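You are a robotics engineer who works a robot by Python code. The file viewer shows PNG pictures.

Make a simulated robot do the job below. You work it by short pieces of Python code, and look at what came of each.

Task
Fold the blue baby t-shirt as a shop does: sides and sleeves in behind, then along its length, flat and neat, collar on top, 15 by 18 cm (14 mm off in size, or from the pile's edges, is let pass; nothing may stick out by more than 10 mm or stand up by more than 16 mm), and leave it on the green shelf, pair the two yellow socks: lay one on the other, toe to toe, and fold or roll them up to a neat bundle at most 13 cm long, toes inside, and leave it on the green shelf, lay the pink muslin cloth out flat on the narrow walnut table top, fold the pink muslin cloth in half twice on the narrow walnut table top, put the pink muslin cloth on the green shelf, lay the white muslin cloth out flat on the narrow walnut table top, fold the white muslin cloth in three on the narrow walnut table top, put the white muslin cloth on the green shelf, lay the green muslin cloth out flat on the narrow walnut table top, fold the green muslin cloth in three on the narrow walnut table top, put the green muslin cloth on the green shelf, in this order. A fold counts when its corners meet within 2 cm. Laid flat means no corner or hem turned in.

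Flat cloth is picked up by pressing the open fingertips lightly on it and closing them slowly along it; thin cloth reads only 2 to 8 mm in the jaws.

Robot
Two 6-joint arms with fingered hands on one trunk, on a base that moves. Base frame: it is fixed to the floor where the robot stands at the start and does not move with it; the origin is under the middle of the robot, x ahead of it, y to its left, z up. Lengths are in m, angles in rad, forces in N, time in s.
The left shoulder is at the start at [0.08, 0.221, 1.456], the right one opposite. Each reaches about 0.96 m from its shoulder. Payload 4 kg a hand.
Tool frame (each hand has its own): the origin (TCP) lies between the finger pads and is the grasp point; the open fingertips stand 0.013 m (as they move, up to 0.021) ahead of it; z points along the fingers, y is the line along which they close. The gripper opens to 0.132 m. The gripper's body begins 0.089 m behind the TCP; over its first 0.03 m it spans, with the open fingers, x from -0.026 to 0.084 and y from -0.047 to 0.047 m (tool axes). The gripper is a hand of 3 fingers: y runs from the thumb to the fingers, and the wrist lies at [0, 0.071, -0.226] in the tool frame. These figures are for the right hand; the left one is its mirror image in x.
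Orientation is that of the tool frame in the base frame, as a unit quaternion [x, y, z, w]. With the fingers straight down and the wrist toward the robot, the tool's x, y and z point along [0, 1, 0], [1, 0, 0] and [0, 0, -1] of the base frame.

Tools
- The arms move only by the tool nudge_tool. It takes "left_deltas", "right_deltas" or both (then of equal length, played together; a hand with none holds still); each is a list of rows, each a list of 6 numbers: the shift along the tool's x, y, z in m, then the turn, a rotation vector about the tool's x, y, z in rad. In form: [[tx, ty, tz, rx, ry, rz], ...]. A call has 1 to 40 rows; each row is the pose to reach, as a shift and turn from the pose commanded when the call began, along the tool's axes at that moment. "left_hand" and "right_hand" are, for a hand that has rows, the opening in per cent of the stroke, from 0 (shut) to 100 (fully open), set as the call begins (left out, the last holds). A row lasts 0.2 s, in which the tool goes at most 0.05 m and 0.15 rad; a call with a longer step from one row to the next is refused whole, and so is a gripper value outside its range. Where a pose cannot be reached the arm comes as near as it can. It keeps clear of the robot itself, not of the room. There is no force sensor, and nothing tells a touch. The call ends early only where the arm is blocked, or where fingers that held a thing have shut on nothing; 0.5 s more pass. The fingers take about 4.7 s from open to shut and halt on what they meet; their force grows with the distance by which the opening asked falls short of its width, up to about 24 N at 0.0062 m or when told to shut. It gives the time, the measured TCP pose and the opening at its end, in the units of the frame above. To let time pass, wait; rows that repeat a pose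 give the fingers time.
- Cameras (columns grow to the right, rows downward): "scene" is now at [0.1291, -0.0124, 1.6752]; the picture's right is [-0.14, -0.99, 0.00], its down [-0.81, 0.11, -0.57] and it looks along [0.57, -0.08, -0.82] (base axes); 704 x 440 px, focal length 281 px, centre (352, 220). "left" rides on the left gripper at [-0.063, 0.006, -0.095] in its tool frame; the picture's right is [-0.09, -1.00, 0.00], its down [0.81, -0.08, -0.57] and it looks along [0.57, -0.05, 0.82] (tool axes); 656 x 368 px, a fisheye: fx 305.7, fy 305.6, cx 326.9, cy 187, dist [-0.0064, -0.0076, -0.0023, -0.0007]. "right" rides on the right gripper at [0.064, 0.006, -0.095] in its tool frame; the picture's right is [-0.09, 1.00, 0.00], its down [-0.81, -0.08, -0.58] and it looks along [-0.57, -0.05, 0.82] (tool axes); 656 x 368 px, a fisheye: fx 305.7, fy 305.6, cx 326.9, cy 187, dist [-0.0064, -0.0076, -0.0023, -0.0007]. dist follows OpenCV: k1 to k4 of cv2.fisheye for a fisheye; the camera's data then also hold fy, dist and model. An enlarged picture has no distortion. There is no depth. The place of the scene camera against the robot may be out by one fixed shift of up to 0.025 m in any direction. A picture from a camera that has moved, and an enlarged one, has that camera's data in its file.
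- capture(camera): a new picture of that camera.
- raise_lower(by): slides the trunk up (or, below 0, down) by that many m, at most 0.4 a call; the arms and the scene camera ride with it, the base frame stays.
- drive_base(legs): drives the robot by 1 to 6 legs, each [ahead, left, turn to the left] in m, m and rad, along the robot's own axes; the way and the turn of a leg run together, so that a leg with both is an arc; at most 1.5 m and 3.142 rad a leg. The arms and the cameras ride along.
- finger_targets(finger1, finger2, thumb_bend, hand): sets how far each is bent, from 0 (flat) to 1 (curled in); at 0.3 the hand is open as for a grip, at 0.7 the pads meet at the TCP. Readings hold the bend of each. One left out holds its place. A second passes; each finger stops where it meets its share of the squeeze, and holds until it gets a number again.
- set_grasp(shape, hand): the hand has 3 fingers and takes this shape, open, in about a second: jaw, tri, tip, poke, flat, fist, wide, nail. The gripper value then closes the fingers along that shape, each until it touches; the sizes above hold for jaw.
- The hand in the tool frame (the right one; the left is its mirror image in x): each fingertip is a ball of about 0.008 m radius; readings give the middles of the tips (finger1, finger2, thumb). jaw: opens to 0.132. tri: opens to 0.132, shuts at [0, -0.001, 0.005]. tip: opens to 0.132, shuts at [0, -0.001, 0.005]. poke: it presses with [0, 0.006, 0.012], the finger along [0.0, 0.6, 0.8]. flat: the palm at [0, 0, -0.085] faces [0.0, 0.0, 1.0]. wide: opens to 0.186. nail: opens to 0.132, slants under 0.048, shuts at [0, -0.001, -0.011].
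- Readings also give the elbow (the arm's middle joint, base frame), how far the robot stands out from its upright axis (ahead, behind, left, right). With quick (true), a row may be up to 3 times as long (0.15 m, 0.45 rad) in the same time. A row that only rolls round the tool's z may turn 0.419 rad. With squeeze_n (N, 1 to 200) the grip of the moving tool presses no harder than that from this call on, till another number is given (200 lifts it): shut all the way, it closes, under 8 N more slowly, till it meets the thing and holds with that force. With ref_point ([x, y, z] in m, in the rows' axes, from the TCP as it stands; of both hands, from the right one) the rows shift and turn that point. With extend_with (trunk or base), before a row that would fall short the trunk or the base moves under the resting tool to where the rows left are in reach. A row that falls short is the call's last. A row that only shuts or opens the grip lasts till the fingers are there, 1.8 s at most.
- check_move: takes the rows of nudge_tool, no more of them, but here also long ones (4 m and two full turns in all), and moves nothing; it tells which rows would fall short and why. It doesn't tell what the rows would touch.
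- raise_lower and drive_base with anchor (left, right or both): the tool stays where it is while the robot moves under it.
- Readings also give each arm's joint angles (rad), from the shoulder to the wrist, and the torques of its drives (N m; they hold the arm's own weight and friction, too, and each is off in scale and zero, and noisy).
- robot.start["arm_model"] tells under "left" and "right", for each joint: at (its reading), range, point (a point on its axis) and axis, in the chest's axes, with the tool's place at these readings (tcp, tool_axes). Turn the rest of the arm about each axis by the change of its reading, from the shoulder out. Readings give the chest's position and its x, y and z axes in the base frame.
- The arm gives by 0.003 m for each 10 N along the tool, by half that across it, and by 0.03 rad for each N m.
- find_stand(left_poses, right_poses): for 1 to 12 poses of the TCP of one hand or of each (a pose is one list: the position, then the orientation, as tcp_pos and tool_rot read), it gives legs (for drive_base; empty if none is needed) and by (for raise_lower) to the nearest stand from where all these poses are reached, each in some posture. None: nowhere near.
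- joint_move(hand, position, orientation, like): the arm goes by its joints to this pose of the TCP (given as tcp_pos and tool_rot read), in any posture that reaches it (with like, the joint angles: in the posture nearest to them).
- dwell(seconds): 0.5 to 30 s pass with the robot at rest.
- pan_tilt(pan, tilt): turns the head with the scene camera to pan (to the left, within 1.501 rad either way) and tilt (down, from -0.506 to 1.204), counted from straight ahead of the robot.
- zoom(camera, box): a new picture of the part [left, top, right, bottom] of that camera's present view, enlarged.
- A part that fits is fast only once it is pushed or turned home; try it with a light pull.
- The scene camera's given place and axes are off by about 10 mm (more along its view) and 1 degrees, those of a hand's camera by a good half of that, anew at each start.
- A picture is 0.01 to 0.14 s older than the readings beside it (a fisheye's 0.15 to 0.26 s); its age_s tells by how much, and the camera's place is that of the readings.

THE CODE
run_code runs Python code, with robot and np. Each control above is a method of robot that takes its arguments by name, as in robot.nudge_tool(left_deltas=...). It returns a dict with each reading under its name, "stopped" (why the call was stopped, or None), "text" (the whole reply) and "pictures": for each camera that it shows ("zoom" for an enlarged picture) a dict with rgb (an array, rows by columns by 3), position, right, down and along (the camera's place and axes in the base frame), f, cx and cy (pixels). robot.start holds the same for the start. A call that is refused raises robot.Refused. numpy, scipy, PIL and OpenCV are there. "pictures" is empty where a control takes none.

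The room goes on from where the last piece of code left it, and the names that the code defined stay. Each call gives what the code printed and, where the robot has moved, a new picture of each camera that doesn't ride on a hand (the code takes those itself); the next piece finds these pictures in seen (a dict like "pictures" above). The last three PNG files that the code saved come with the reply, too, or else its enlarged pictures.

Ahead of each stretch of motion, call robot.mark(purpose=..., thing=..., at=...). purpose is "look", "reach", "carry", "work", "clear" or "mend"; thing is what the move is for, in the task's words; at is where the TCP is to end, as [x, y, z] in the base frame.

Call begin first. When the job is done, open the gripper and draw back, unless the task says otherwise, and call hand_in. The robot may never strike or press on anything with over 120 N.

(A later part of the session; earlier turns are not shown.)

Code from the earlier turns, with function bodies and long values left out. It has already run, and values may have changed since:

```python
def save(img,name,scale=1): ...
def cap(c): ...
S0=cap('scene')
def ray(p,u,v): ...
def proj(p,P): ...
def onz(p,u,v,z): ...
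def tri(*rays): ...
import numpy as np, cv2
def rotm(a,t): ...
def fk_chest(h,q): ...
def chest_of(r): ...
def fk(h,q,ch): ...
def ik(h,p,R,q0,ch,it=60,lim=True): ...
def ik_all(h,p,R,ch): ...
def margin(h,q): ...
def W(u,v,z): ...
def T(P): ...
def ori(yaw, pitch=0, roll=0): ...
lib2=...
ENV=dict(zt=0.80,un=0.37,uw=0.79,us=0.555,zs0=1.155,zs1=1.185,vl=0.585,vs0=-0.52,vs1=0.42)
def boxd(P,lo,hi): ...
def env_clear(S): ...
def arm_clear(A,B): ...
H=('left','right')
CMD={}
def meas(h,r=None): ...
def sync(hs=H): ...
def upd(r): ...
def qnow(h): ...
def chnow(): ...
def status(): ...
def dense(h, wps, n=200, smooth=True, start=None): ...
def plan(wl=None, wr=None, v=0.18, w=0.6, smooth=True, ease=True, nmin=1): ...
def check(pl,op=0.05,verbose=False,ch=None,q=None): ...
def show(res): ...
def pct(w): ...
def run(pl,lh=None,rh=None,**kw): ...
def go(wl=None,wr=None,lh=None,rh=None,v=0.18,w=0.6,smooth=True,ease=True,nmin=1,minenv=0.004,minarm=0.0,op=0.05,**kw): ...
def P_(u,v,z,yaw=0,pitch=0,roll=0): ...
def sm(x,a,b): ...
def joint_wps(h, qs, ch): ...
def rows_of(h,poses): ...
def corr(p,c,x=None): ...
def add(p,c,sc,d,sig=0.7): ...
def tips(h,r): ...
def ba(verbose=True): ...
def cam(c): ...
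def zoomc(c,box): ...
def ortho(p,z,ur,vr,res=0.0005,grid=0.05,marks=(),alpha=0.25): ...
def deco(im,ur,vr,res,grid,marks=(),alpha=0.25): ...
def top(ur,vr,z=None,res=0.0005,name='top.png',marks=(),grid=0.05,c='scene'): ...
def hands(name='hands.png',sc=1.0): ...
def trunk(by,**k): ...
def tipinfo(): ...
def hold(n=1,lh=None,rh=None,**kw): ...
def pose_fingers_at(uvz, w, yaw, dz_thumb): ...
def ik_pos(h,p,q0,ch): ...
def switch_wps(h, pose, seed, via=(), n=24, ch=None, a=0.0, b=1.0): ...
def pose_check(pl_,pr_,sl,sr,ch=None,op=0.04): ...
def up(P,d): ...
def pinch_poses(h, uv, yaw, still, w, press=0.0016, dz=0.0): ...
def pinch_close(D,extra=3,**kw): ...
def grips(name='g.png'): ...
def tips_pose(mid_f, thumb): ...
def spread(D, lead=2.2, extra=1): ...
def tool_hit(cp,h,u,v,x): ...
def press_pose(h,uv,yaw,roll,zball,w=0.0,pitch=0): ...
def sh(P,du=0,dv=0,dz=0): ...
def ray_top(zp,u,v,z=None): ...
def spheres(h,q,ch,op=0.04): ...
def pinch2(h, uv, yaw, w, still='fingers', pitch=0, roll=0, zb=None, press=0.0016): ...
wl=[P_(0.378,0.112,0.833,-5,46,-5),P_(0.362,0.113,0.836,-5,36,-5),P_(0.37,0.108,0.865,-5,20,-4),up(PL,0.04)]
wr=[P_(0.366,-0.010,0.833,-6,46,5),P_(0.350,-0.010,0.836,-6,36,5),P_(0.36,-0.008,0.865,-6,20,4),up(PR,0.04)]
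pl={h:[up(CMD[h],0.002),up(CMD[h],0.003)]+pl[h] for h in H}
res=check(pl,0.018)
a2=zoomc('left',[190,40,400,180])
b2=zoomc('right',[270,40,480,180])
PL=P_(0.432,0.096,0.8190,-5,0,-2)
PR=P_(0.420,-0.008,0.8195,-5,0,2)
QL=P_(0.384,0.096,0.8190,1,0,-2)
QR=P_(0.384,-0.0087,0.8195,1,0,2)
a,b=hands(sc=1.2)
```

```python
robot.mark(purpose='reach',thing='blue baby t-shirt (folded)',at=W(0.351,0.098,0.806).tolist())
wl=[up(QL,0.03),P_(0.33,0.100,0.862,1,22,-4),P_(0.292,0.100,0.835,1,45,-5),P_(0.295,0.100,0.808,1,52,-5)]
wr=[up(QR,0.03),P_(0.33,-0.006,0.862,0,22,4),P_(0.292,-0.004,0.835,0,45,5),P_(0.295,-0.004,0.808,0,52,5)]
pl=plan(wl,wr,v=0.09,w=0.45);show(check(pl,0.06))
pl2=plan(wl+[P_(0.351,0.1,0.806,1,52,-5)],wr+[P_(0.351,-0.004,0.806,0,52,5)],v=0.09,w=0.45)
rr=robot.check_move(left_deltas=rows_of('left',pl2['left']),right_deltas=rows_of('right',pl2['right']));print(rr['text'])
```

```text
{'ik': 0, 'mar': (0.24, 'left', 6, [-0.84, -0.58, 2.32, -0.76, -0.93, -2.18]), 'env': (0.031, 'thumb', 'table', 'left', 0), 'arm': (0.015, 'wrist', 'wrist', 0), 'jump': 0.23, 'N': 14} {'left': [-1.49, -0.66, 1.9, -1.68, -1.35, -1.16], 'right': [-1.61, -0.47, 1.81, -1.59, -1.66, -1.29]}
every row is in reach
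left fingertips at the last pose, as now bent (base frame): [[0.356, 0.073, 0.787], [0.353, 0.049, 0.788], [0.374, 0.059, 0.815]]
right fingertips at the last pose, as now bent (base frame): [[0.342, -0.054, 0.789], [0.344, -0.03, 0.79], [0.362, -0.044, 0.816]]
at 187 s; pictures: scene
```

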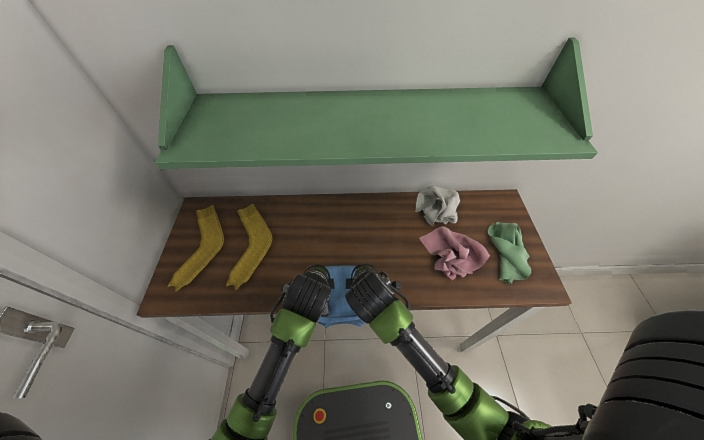

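```python
Sn=cam('scene');S0c=corr(S0,'scene')
for nm,u0,u1 in(('lever end',(134,803),(20,397)),('lever root',(190,681),(54,328))):
    P,e=tri(ray(S0c,u0[0]/2,u0[1]/2),ray(Sn,*u1));print(nm,T(P),e)
res=check(pl,0.06);print(T(fk('left',res['qend']['left'],chnow())[2][3]))
```

```text
lever end [0.1685 0.5987 1.0067] [0.0004413636735730466, 0.00044136367357301785]
lever root [0.2735 0.565  1.0472] [0.0006116266115668737, 0.000611626611566814]
[0.0147 0.424  1.0373]
at 187 s; pictures: none, as the robot has not moved
```

```python
lib2=lib2.replace("('wall',E['uw']-t[0])","('handle',boxd(t,[0.14,0.55,0.95],[0.31,0.7,1.12])),('wall',E['uw']-t[0])")
open('lib2.py','w').write(lib2)
_E=dict(ENV);_sp=spheres;exec(lib2);ENV.update(_E);spheres=_sp
r=run({h:pl[h][:2] for h in H});pl_rest={h:pl[h][2:] for h in H}
r=run(pl_rest,0.06,0.06);status()
a,b=hands(sc=1.2)
zp=top((0.28,0.56),(-0.10,0.18),res=0.0004,z=0.812)
```

```text
left uvz [0.2956 0.1006 0.8068] err mm [ 0.6  0.6 -1.2] rot err 0.005 w 0.0595 q [-1.51 -0.66  1.9  -1.69 -1.37 -1.15]
right uvz [ 0.2951 -0.0039  0.8077] err mm [ 0.1  0.1 -0.3] rot err 0.003 w 0.0602 q [-1.62 -0.47  1.81 -1.58 -1.67 -1.29]
clock 191.5 chest z 1.356 stopped None
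at 192 s; pictures: scene, hands.png, top.png
```

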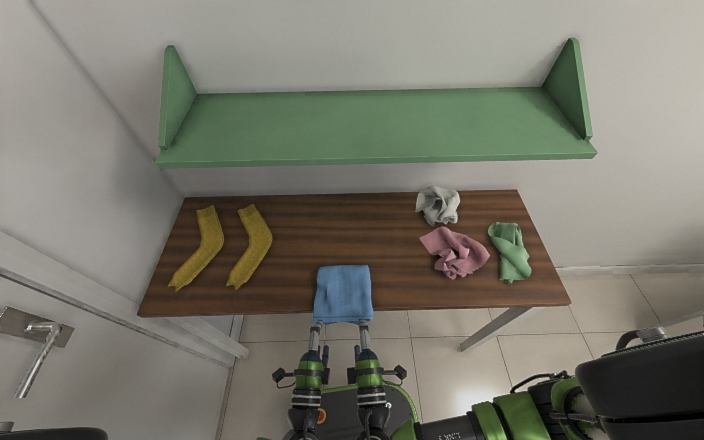

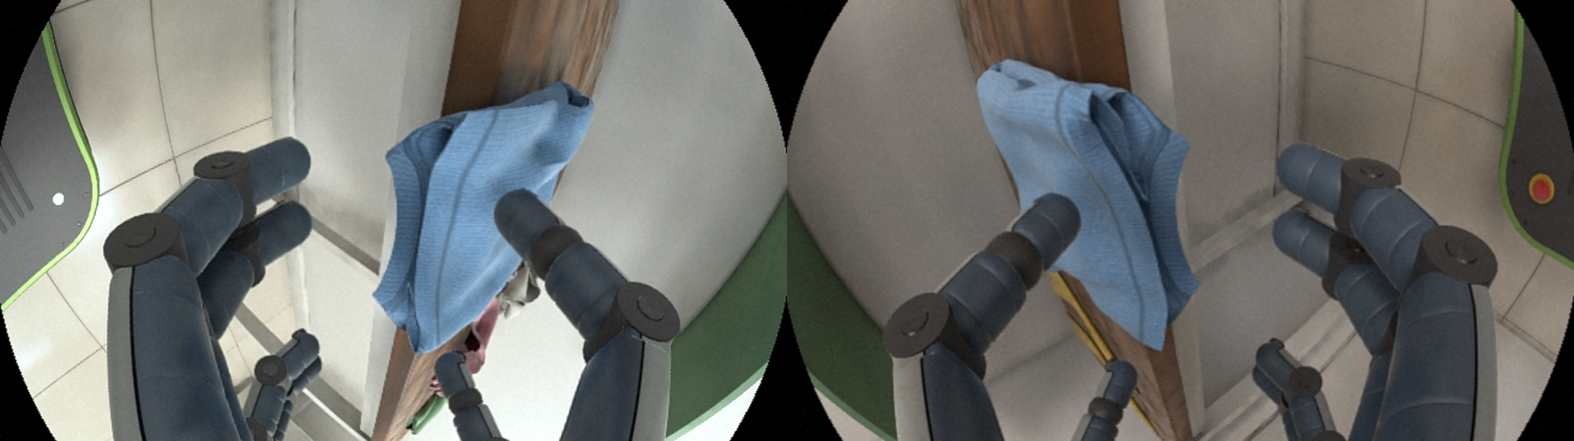

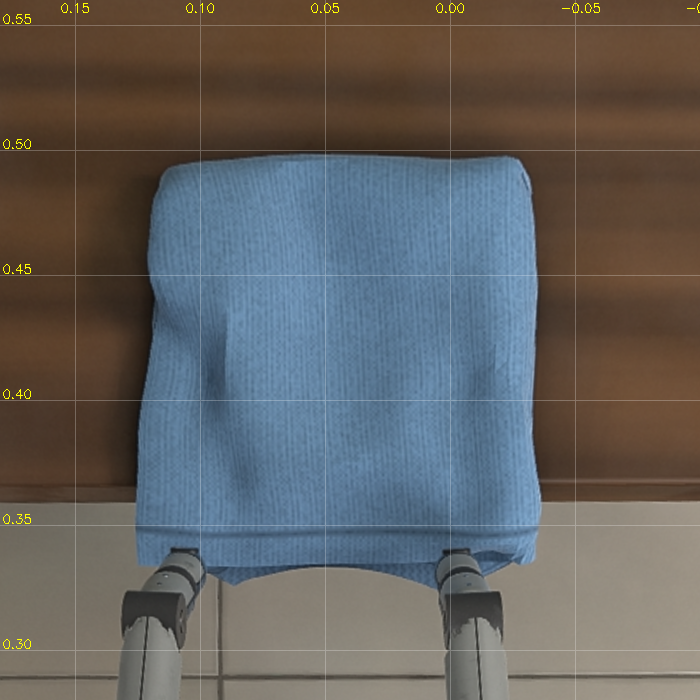

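```python
def t2(ua,ub,sc=1.2):
    P,e=tri(ray(a,ua[0]/sc,ua[1]/sc),ray(b,(ub[0]-787)/sc,ub[1]/sc));return T(P),round(e[0],4)
for nm,ua,ub in(('L tip',(386,154),(1199,287)),('R tip',(373,294),(1190,141)),('L hem',(466,112),(1161,350)),('R hem',(416,353),(1093,90))):print(nm,t2(ua,ub))
```

```text
L tip (array([0.335 , 0.0907, 0.7699]), 0.0015)
R tip (array([ 0.3325, -0.003 ,  0.7717]), 0.0)
L hem (array([0.3344, 0.1233, 0.8033]), 0.0013)
R hem (array([ 0.3351, -0.0358,  0.8082]), 0.0004)
at 192 s; pictures: none, as the robot has not moved
```

```python
wl=[P_(0.31,0.098,0.798,1,68,-4),P_(0.354,0.097,0.797,1,74,-4)];wr=[P_(0.31,-0.007,0.798,0,68,4),P_(0.354,-0.008,0.797,0,74,4)]
pl=plan(wl,wr,v=0.05,w=0.3);res=check(pl,0.085);show(res)
rr=robot.check_move(left_deltas=rows_of('left',pl['left']),right_deltas=rows_of('right',pl['right']));print(rr['text'])
assert 'every row' in rr['text'] and res['env'][0]>0.002
r=run(pl,0.085,0.085);status();tipinfo()
a,b=hands(sc=1.2)
```

```text
{'ik': 0, 'mar': (0.23, 'right', 5, [-1.61, -0.38, 1.53, -1.82, -1.77, -1.16]), 'env': (0.038, 'fing', 'table', 'left', 11), 'arm': (0.033, 'wrist', 'wrist', 10), 'jump': 0.08, 'N': 12} {'left': [-1.17, -0.47, 1.48, -2.23, -1.38, -0.78], 'right': [-1.37, -0.35, 1.41, -2.0, -1.65, -1.03]}
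every row is in reach
left fingertips at the last pose, as now bent (base frame): [[0.36, 0.069, 0.757], [0.356, 0.046, 0.758], [0.378, 0.056, 0.832]]
right fingertips at the last pose, as now bent (base frame): [[0.345, -0.058, 0.758], [0.346, -0.034, 0.759], [0.366, -0.049, 0.833]]
left uvz [0.355  0.0979 0.7959] err mm [ 1.   0.9 -1.1] rot err 0.004 w 0.0854 q [-1.18 -0.47  1.48 -2.23 -1.39 -0.79]
right uvz [ 0.3545 -0.0088  0.7965] err mm [ 0.5 -0.8 -0.5] rot err 0.004 w 0.0842 q [-1.38 -0.35  1.41 -2.   -1.66 -1.03]
clock 194.3 chest z 1.356 stopped None
left tips uvz [[0.3469, 0.1094, 0.7459], [0.3451, 0.0852, 0.7474], [0.3727, 0.0988, 0.8444]] bend [0.44, 0.44, 0.44] tq [1.29, -0.78, -0.1, 6.86, -0.84, -0.56, -0.05]
right tips uvz [[0.3464, -0.0207, 0.7469], [0.3456, 0.0038, 0.748], [0.3722, -0.0082, 0.8438]] bend [0.44, 0.44, 0.45] tq [-1.0, 2.16, -0.22, 7.08, -1.08, -0.41, -0.12]
at 194 s; pictures: scene, hands.png
```

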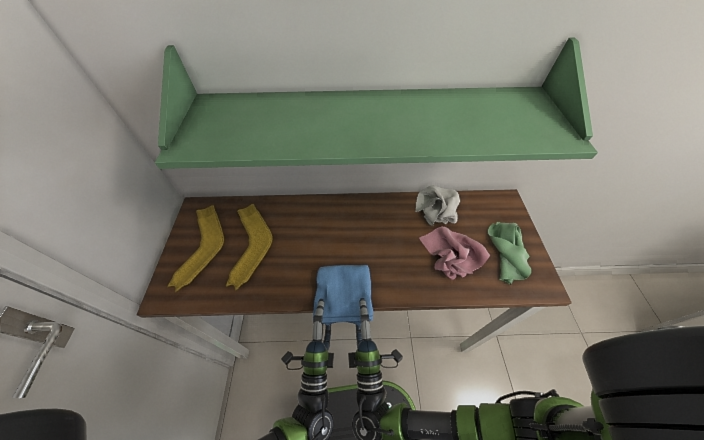

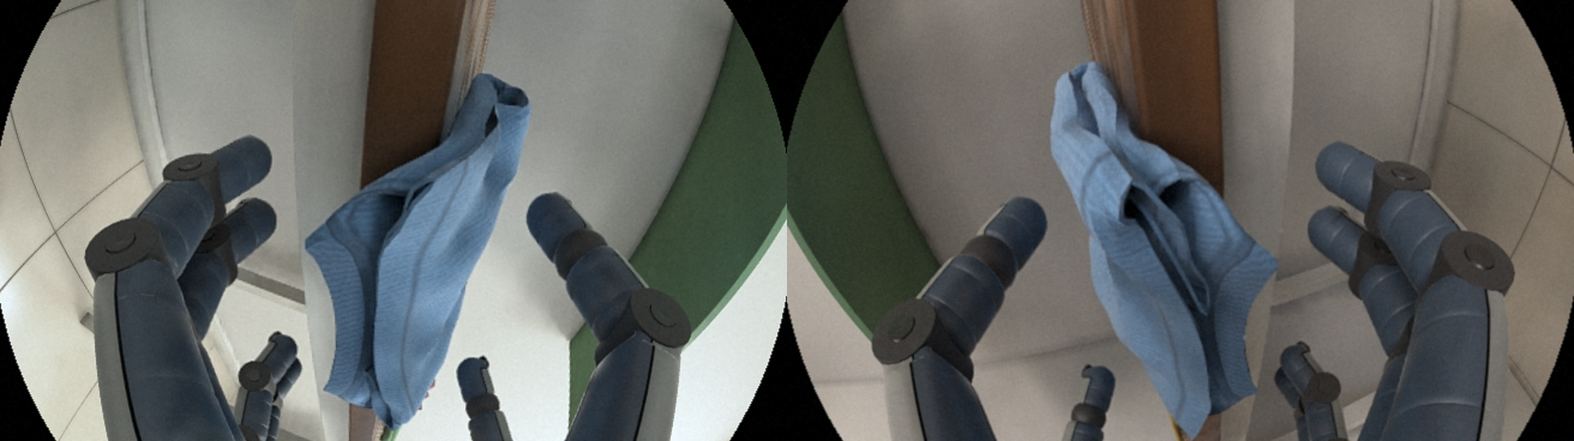

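```python
def tr(h,v,yaw,roll):
    out=[]
    for i in range(17):
        w=max(0,0.085-0.0056*(i+2.2));u=0.3495+0.1*w if i>0 else 0.357;z=0.797+0.006*(1-w/0.085)
        out.append(P_(u,v,z,yaw,74,roll))
    return out
pl={'left':tr('left',0.096,1,-4),'right':tr('right',-0.008,0,4)}
r=run(pl,0,0);status();tipinfo()
a,b=hands(sc=1.2);grips()
```

```text
left uvz [0.3506 0.0964 0.803 ] err mm [1.1 0.4 0. ] rot err 0.006 w 0.0 q [-1.21 -0.48  1.51 -2.21 -1.4  -0.82]
right uvz [ 0.3498 -0.008   0.8031] err mm [ 0.3 -0.   0.1] rot err 0.006 w 0.0 q [-1.41 -0.36  1.44 -2.   -1.68 -1.06]
clock 198.2 chest z 1.3562 stopped None
left tips uvz [[0.3556, 0.1084, 0.7984], [0.3531, 0.0839, 0.7976], [0.3599, 0.0965, 0.8139]] bend [0.72, 0.71, 0.69] tq [0.97, -2.18, -0.33, 4.97, 0.03, 0.17, -0.03]
right tips uvz [[0.3555, -0.0197, 0.7965], [0.3541, 0.004, 0.7976], [0.359, -0.0078, 0.816]] bend [0.71, 0.71, 0.68] tq [-1.06, 1.12, -0.43, 6.54, -0.12, 0.02, -0.06]
at 199 s; pictures: scene, hands.png, g.png
```

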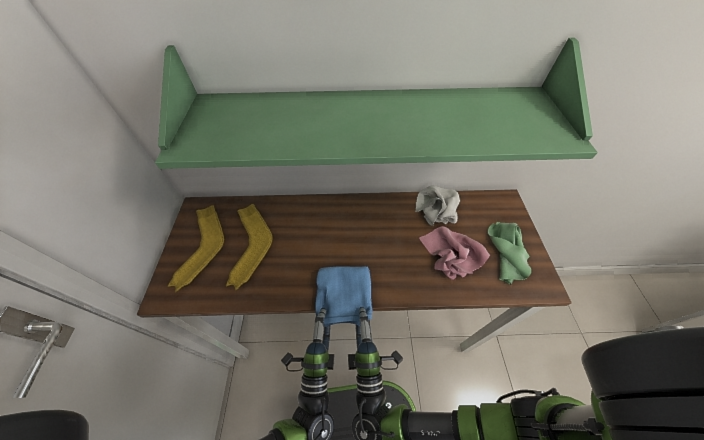

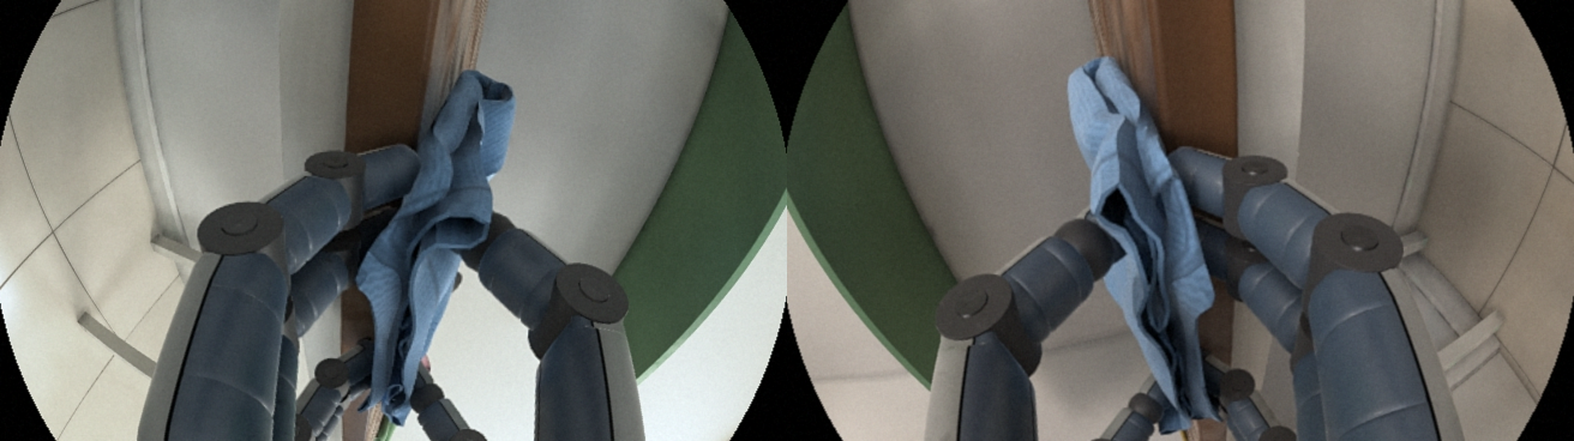

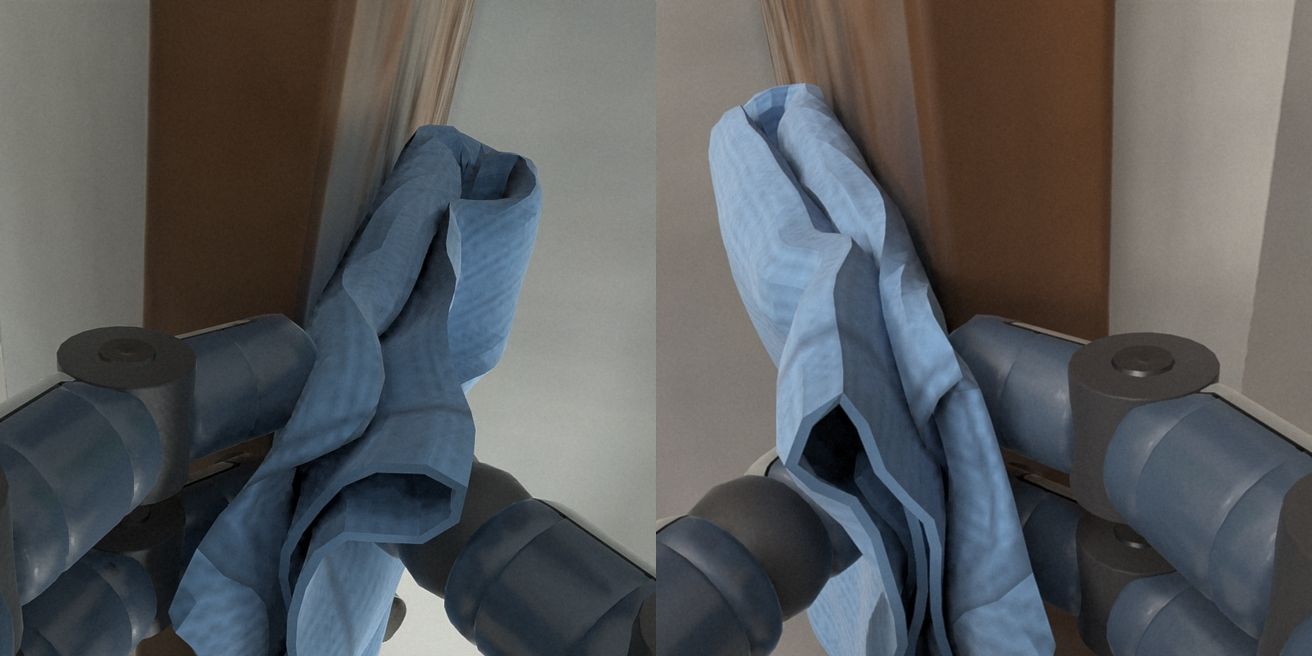

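```python
robot.mark(purpose='carry',thing='blue baby t-shirt (to the green shelf)',at=W(0.705,0.182,1.215).tolist())
wl=[P_(0.356,0.096,0.85,1,62,-4),P_(0.395,0.10,0.92,1,40,-3),P_(0.45,0.13,1.00,3,20,-3)]
wr=[P_(0.356,-0.008,0.85,0,62,4),P_(0.395,-0.004,0.92,0,40,3),P_(0.45,0.026,1.00,0,20,3)]
r=go(wl,wr,v=0.1,w=0.4,op=0.0);status()
ch=chnow();c2=(ch[0]+[0,0,0.225],ch[1]);q={h:qnow(h) for h in H}
for u,z_,p_,v in((0.50,1.26,10,0.16),(0.58,1.245,0,0.182),(0.705,1.215,-12,0.182)):
    pose_check(P_(u,v,z_,7,p_,-2),P_(u,v-0.104,z_,0,p_,2),q['left'],q['right'],c2,0.0)
r=trunk(0.225);status()
a,b=hands(sc=1.2)
```

```text
left uvz [0.4506 0.1303 0.9987] err mm [ 0.6  0.3 -1.3] rot err 0.003 w 0.0 q [-0.46 -0.13  2.45 -0.3  -1.31 -2.81]
right uvz [0.4501 0.0264 0.9993] err mm [ 0.1  0.4 -0.7] rot err 0.006 w 0.0 q [-0.74 -0.03  2.35 -0.68 -1.47 -2.53]
clock 202.8 chest z 1.3559 stopped None
[-0.31  0.19  2.3  -0.2  -1.64 -2.91] 0.0 [-0.62  0.28  2.17 -0.52 -1.69 -2.67] 0.0 (0.092, 'thumb', 'shelf') (0.092, 'thumb', 'shelf') (0.004, 'wrist', 'wrist')
[-0.21  0.43  1.93 -0.12 -1.67 -2.96] 0.0 [-0.49  0.5   1.79 -0.35 -1.67 -2.67] 0.0 (0.063, 'fing', 'shelf') (0.063, 'fing', 'shelf') (0.004, 'wrist', 'wrist')
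[-0.18  0.83  1.14 -0.09 -1.48 -2.95] 0.0 [-0.34  0.87  1.05 -0.18 -1.47 -2.7 ] 0.0 (0.014, 'palm', 'wall') (0.014, 'palm', 'wall') (0.004, 'wrist', 'wrist')
left uvz [0.451  0.1306 1.2227] err mm [0. 0. 0.] rot err 0.0 w 0.0 q [-0.46 -0.13  2.45 -0.3  -1.31 -2.81]
right uvz [0.4506 0.0265 1.2233] err mm [0. 0. 0.] rot err 0.0 w 0.0 q [-0.73 -0.03  2.35 -0.68 -1.47 -2.53]
clock 206.1 chest z 1.5801 stopped None
at 206 s; pictures: scene, hands.png
```

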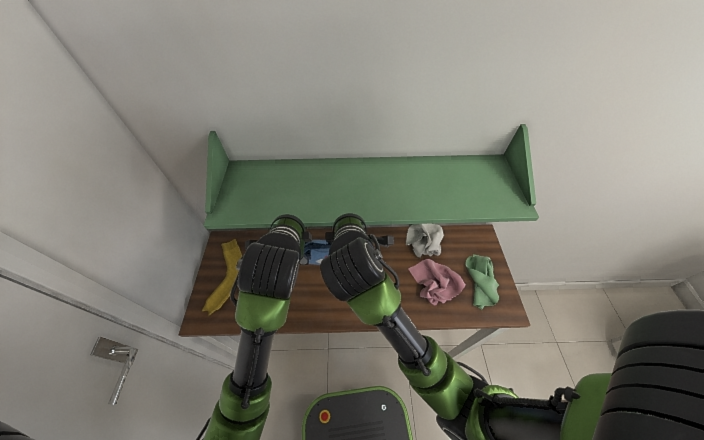

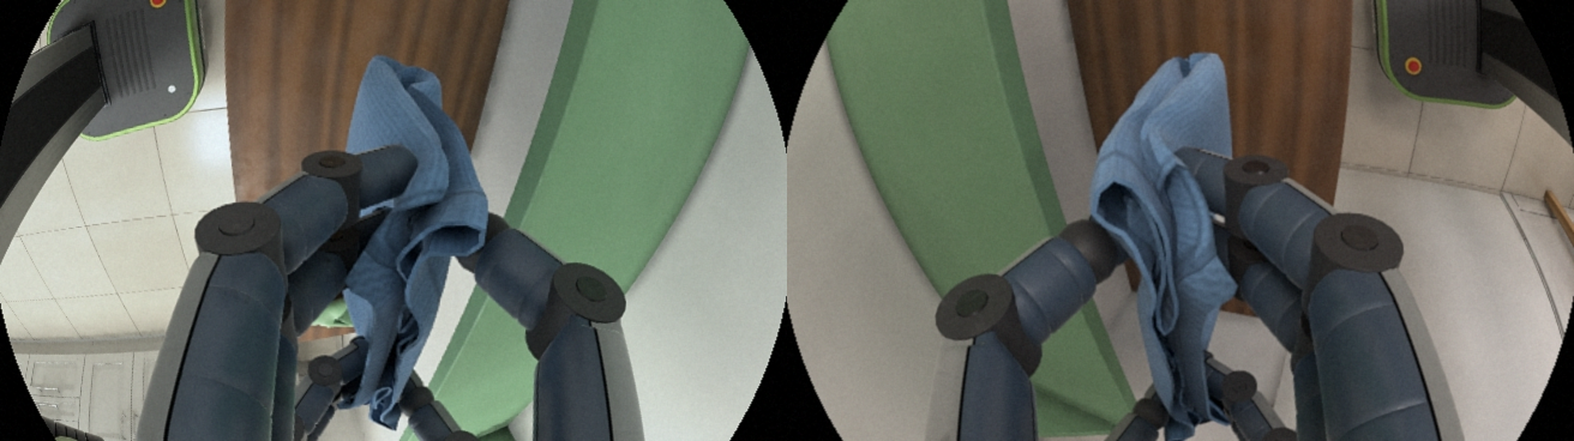

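```python
wl=[P_(0.50,0.165,1.262,6,12,-4),P_(0.58,0.182,1.268,7,0,-4),P_(0.66,0.182,1.252,7,-8,-4),P_(0.708,0.182,1.218,7,-12,-4)]
wr=[P_(0.50,0.061,1.262,1,12,4),P_(0.58,0.078,1.268,1,0,4),P_(0.66,0.078,1.252,1,-8,4),P_(0.708,0.078,1.218,1,-12,4)]
r=go(wl,wr,v=0.08,w=0.4,op=0.0);status()
a,b=hands(sc=1.2)
zp=top((0.52,0.80),(-0.02,0.28),res=0.0004,z=1.2)
```

```text
left uvz [0.7079 0.1813 1.219 ] err mm [-0.1 -0.7  1. ] rot err 0.003 w 0.0 q [-0.18  0.82  1.18 -0.05 -1.51 -2.94]
right uvz [0.7076 0.0784 1.2182] err mm [-0.4  0.4  0.2] rot err 0.009 w 0.0 q [-0.33  0.85  1.11 -0.14 -1.49 -2.71]
clock 211.5 chest z 1.58 stopped None
at 211 s; pictures: scene, hands.png, top.png
```

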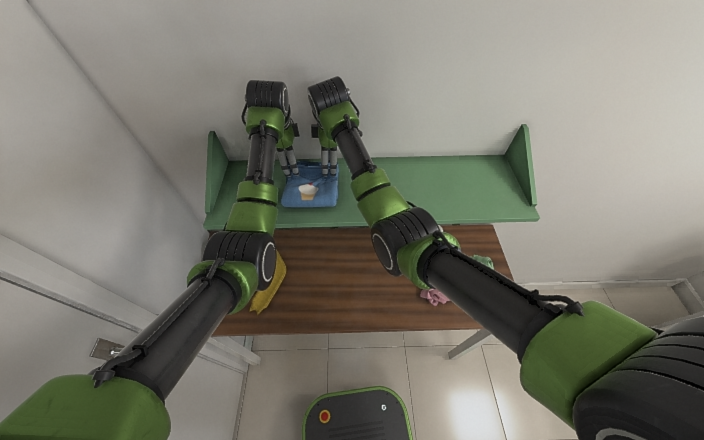

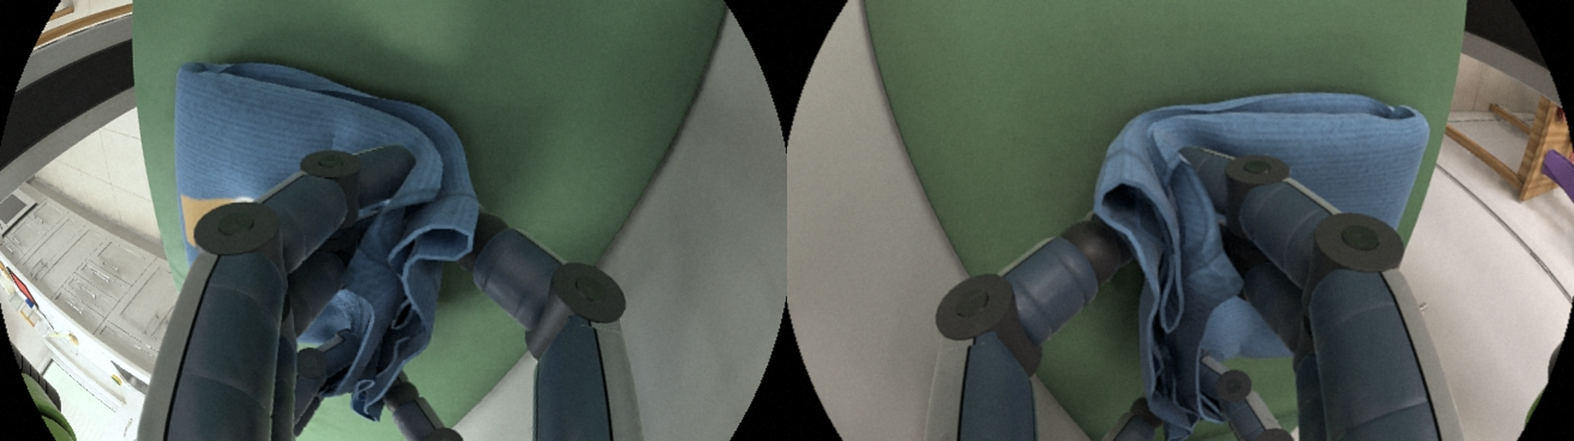

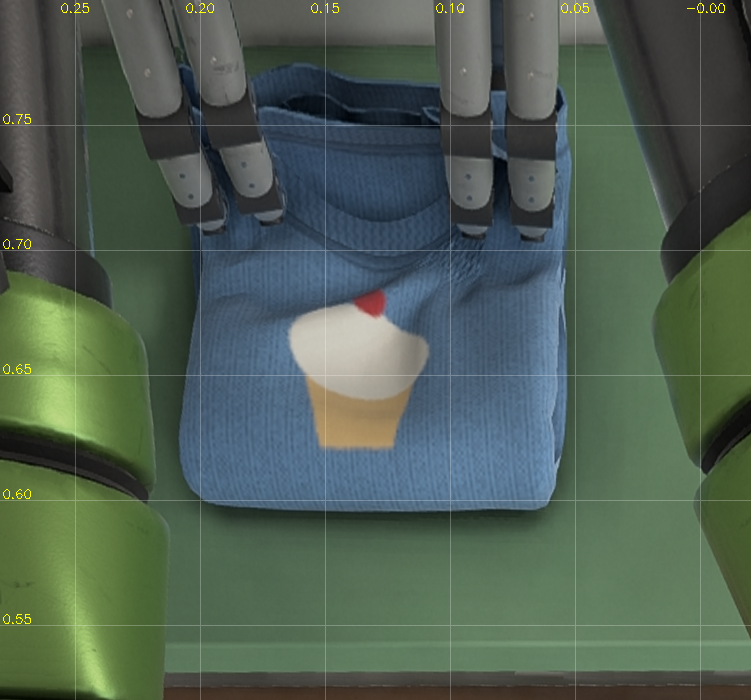

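```python
robot.mark(purpose='clear',thing='blue baby t-shirt (on the green shelf)',at=W(0.69,0.182,1.285).tolist())
wl=[P_(0.709,0.182,1.222,7,-4,-4),P_(0.708,0.184,1.25,7,2,-4),P_(0.70,0.19,1.285,8,8,-4)]
wr=[P_(0.709,0.078,1.222,1,-4,4),P_(0.708,0.076,1.25,1,2,4),P_(0.70,0.07,1.285,1,8,4)]
pl=plan(wl,wr,v=0.05,w=0.25);pl={h:[CMD[h]]*3+pl[h] for h in H};res=check(pl,0.05);show(res);assert res['ik']<0.002 and res['env'][0]>0.003
r=run(pl,0.05,0.05);status()
a,b=hands(sc=1.2)
zp=top((0.52,0.80),(-0.02,0.28),res=0.0004,z=1.2)
```

```text
{'ik': 0, 'mar': (0.06, 'left', 0, [-0.17, 0.83, 1.15, -0.05, -1.5, -2.94]), 'env': (0.011, 'palm', 'wall', 'left', 0), 'arm': (0.021, 'wrist', 'wrist', 0), 'jump': 0.06, 'N': 15} {'left': [-0.17, 0.66, 1.62, -0.08, -1.45, -2.94], 'right': [-0.38, 0.69, 1.55, -0.3, -1.45, -2.74]}
left uvz [0.6998 0.1896 1.2858] err mm [-0.2 -0.4  0.8] rot err 0.003 w 0.0502 q [-0.17  0.65  1.64 -0.08 -1.46 -2.94]
right uvz [0.699  0.0703 1.285 ] err mm [-1.   0.3  0. ] rot err 0.006 w 0.0502 q [-0.38  0.68  1.57 -0.3  -1.46 -2.74]
clock 215.5 chest z 1.58 stopped None
at 216 s; pictures: scene, hands.png, top.png
```

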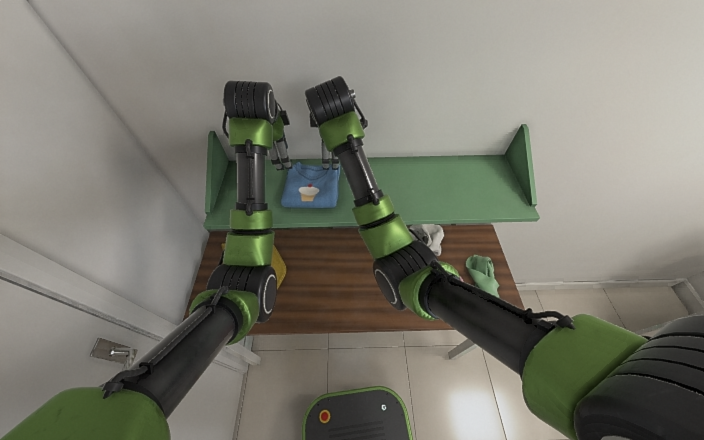

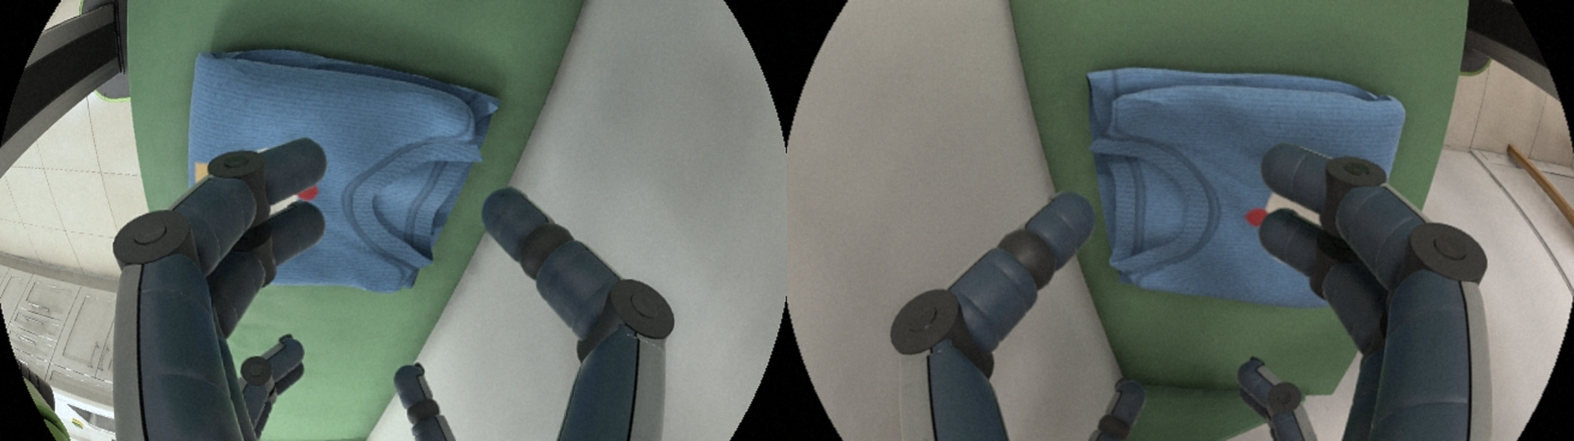

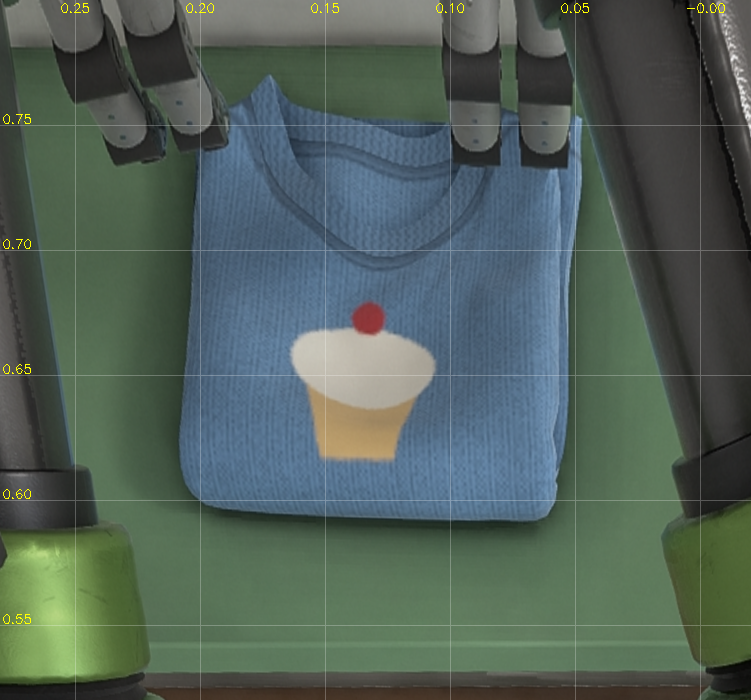

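```python
a2=zoomc('left',[140,20,440,260]);b2=zoomc('right',[230,30,530,270]);save(np.hstack([a2['rgb'],b2['rgb']]),'g.png',1.2)
for nm,ua,ub in(('L tip',(483,161),(1124,283)),('R tip',(417,267),(1089,145)),('L hem',(499,101),(1108,263)),('R hem',(434,259),(1087,73)),('cherry',(309,191),(1257,217)),('L shoulder',(473,112),(1141,288)),('R shoulder',(411,288),(1114,105))):print(nm,t2(ua,ub))
save(np.hstack([ortho(a2,1.195,(0.56,0.80),(0.01,0.25),0.0004),ortho(b2,1.195,(0.56,0.80),(0.01,0.25),0.0004)]),'g2.png')
```

```text
L tip (array([0.7532, 0.1781, 1.2182]), 0.0023)
R tip (array([0.7522, 0.0832, 1.2073]), 0.0045)
L hem (array([0.7758, 0.1998, 1.1776]), 0.0022)
R hem (array([0.7727, 0.0563, 1.167 ]), 0.0045)
cherry (array([0.6695, 0.1335, 1.2012]), 0.0006)
L shoulder (array([0.7465, 0.1981, 1.2037]), 0.0009)
R shoulder (array([0.7445, 0.0638, 1.2068]), 0.0043)
at 216 s; pictures: g.png, g2.png
```

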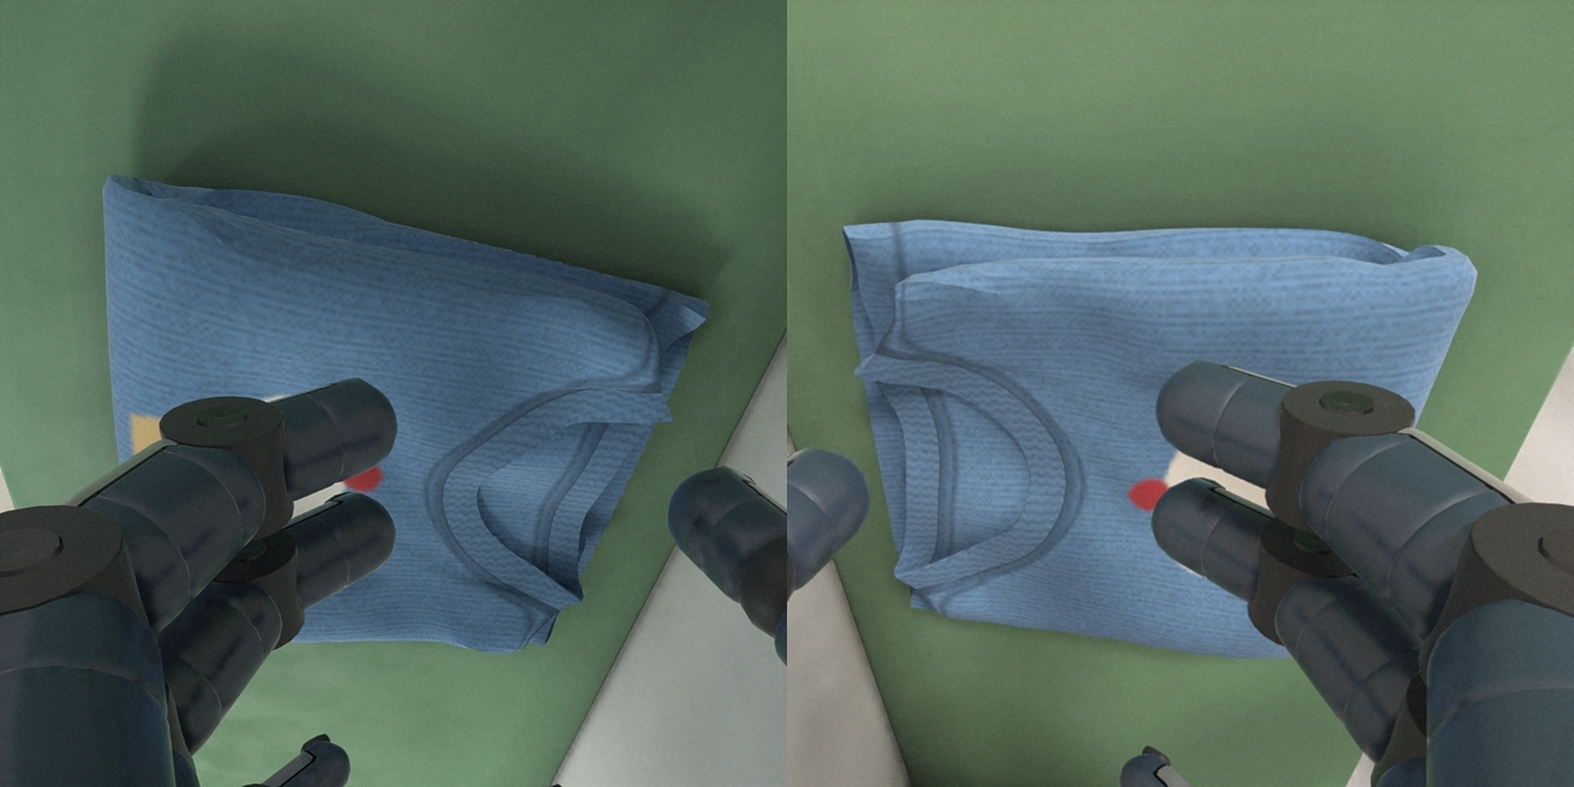

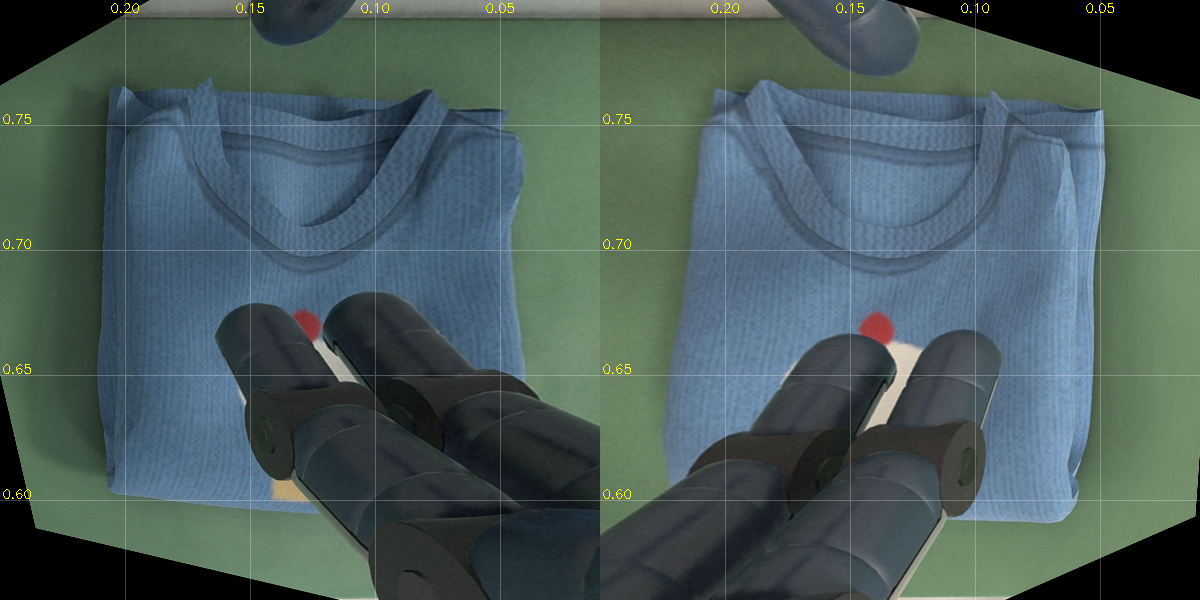

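```python
for nm,cp,ub,us in(('L fold',a2,(104,188),(0.603,0.204)),('R fold',b2,(1477-787,268),(0.594,0.061)),('L tip',a2,(672,421),(0.770,0.172)),('R hem',b2,(843-787,226),(0.753,0.047)),('cake L',a2,(132,416),(0.617,0.152)),('cherry',b2,(1148-787,494),(0.673,0.1325))):
    P,e=tri(ray(cp,ub[0]/1.2,ub[1]/1.2),ray_top(zp,*us,1.2));print(nm,T(P),round(e[0],4))
# shelf plane from the back edge seen by both hands
for z_ in(1.18,1.186,1.192):
    print(z_,[T(onz(a2,*(np.array(p)/1.2),z_)) for p in((786,338),(560,772))],[T(onz(b2,*((np.array(p)-[787,0])/1.2),z_)) for p in((790,440),(905,770))])
z4=zoomc('scene',[270,150,350,225]);save(z4['rgb'],'g2.png',1.6)
```

```text
L fold [0.6041 0.2045 1.1985] 0.0001
R fold [0.5946 0.0618 1.1997] 0.0008
L tip [0.7635 0.1708 1.2056] 0.0005
R hem [0.7542 0.0473 1.1991] 0.0003
cake L [0.6073 0.1502 1.2113] 0.0008
cherry [0.6693 0.1317 1.2041] 0.0001
1.18 [array([0.8043, 0.1953, 1.18  ]), array([ 0.8042, -0.0866,  1.18  ])] [array([0.8031, 0.1285, 1.18  ]), array([0.803 , 0.3747, 1.18  ])]
1.186 [array([0.8001, 0.1972, 1.186 ]), array([ 0.8  , -0.076,  1.186])] [array([0.7992, 0.1246, 1.186 ]), array([0.7992, 0.3629, 1.186 ])]
1.192 [array([0.796 , 0.1991, 1.192 ]), array([ 0.7959, -0.0655,  1.192 ])] [array([0.7954, 0.1206, 1.192 ]), array([0.7954, 0.3511, 1.192 ])]
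at 216 s; pictures: g2.png
```

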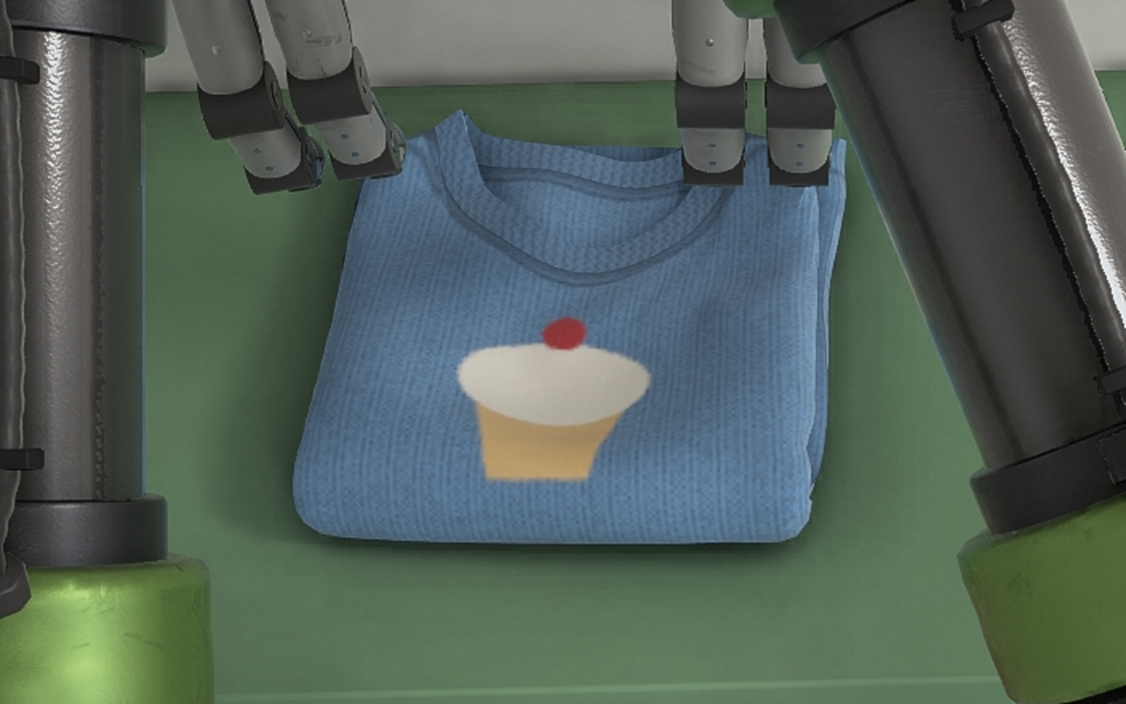

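```python
robot.mark(purpose='work',thing='blue baby t-shirt (pat the fold flat)',at=W(0.604,0.15,1.202).tolist())
def pat(u,v,yaw,roll,z=1.2015):return P_(u,v,z,yaw,0,roll)
PL=pat(0.607,0.152,5,-6);PR=pat(0.601,0.075,2,6)
wl=[P_(0.65,0.175,1.275,7,4,-5),up(PL,0.05),up(PL,0.03),PL];wr=[P_(0.645,0.072,1.275,2,4,5),up(PR,0.05),up(PR,0.03),PR]
r=go(wl,wr,lh=0,rh=0,v=0.06,op=0.0);status();tipinfo()
a,b=hands(sc=1.2)
```

```text
left uvz [0.606  0.1516 1.2032] err mm [-1.  -0.4  1.7] rot err 0.006 w 0.0 q [-0.24  0.41  1.81 -0.06 -1.52 -2.91]
right uvz [0.6001 0.0745 1.2034] err mm [-0.9 -0.5  1.9] rot err 0.006 w 0.0 q [-0.44  0.44  1.76 -0.25 -1.53 -2.67]
clock 219.2 chest z 1.58 stopped None
left tips uvz [[0.6039, 0.1635, 1.1986], [0.6046, 0.14, 1.201], [0.6059, 0.1515, 1.2031]] bend [0.73, 0.73, 0.73] tq [0.83, 15.46, -0.28, 7.6, -0.09, 0.6, -0.07]
right tips uvz [[0.602, 0.0631, 1.1978], [0.5988, 0.0864, 1.2009], [0.6005, 0.0748, 1.2027]] bend [0.73, 0.73, 0.73] tq [-0.58, 17.51, -0.25, 6.82, -0.23, 0.45, -0.16]
at 219 s; pictures: scene, hands.png
```

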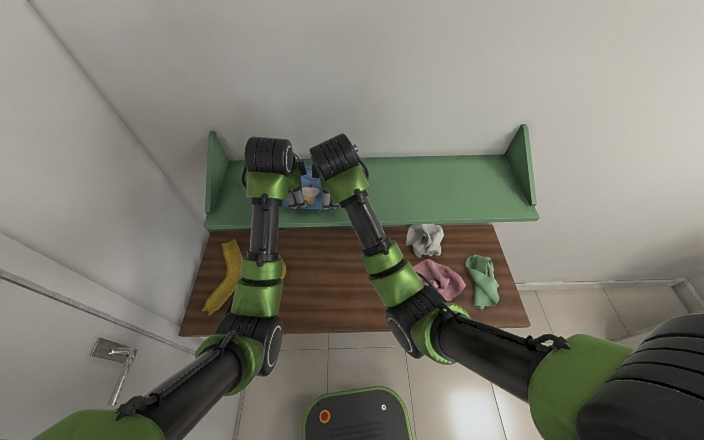

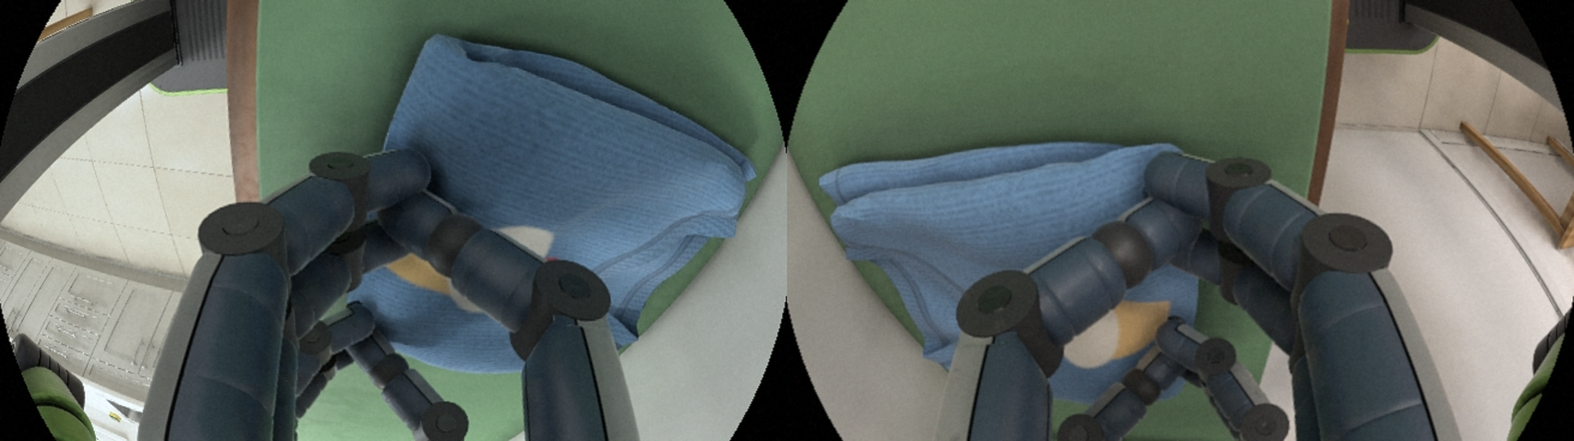

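```python
PL1=sh(PL,-0.010);PR1=sh(PR,-0.010)
r=go([PL1],[PR1],v=0.03,op=0.0)
PL=pat(0.598,0.189,9,-6);PR=pat(0.592,0.112,3,6)
r=go([up(PL1,0.028),up(PL,0.028),PL],[up(PR1,0.028),up(PR,0.028),PR],v=0.06,op=0.0);status()
r=go([up(PL,0.03),P_(0.63,0.235,1.275,12,6,-6)],[up(PR,0.03),P_(0.63,0.02,1.275,0,6,6)],lh=0.03,rh=0.03,v=0.1,op=0.03);status()
a,b=hands(sc=1.2)
zp=top((0.52,0.80),(-0.02,0.28),res=0.0004,z=1.196)
```

```text
left uvz [0.5973 0.1889 1.203 ] err mm [-0.7 -0.1  1.5] rot err 0.002 w 0.0 q [-0.17  0.39  1.85 -0.06 -1.55 -2.91]
right uvz [0.5909 0.1123 1.203 ] err mm [-1.1  0.3  1.5] rot err 0.005 w 0.0 q [-0.51  0.48  1.7  -0.28 -1.52 -2.62]
clock 225.7 chest z 1.58 stopped None
left uvz [0.6293 0.2345 1.2762] err mm [-0.7 -0.5  1.2] rot err 0.008 w 0.0298 q [-0.08  0.51  1.88 -0.02 -1.6  -2.94]
right uvz [0.6296 0.0201 1.2755] err mm [-0.4  0.1  0.5] rot err 0.008 w 0.0301 q [-0.34  0.5   1.89 -0.24 -1.61 -2.77]
clock 228.1 chest z 1.58 stopped None
at 228 s; pictures: scene, hands.png, top.png
```

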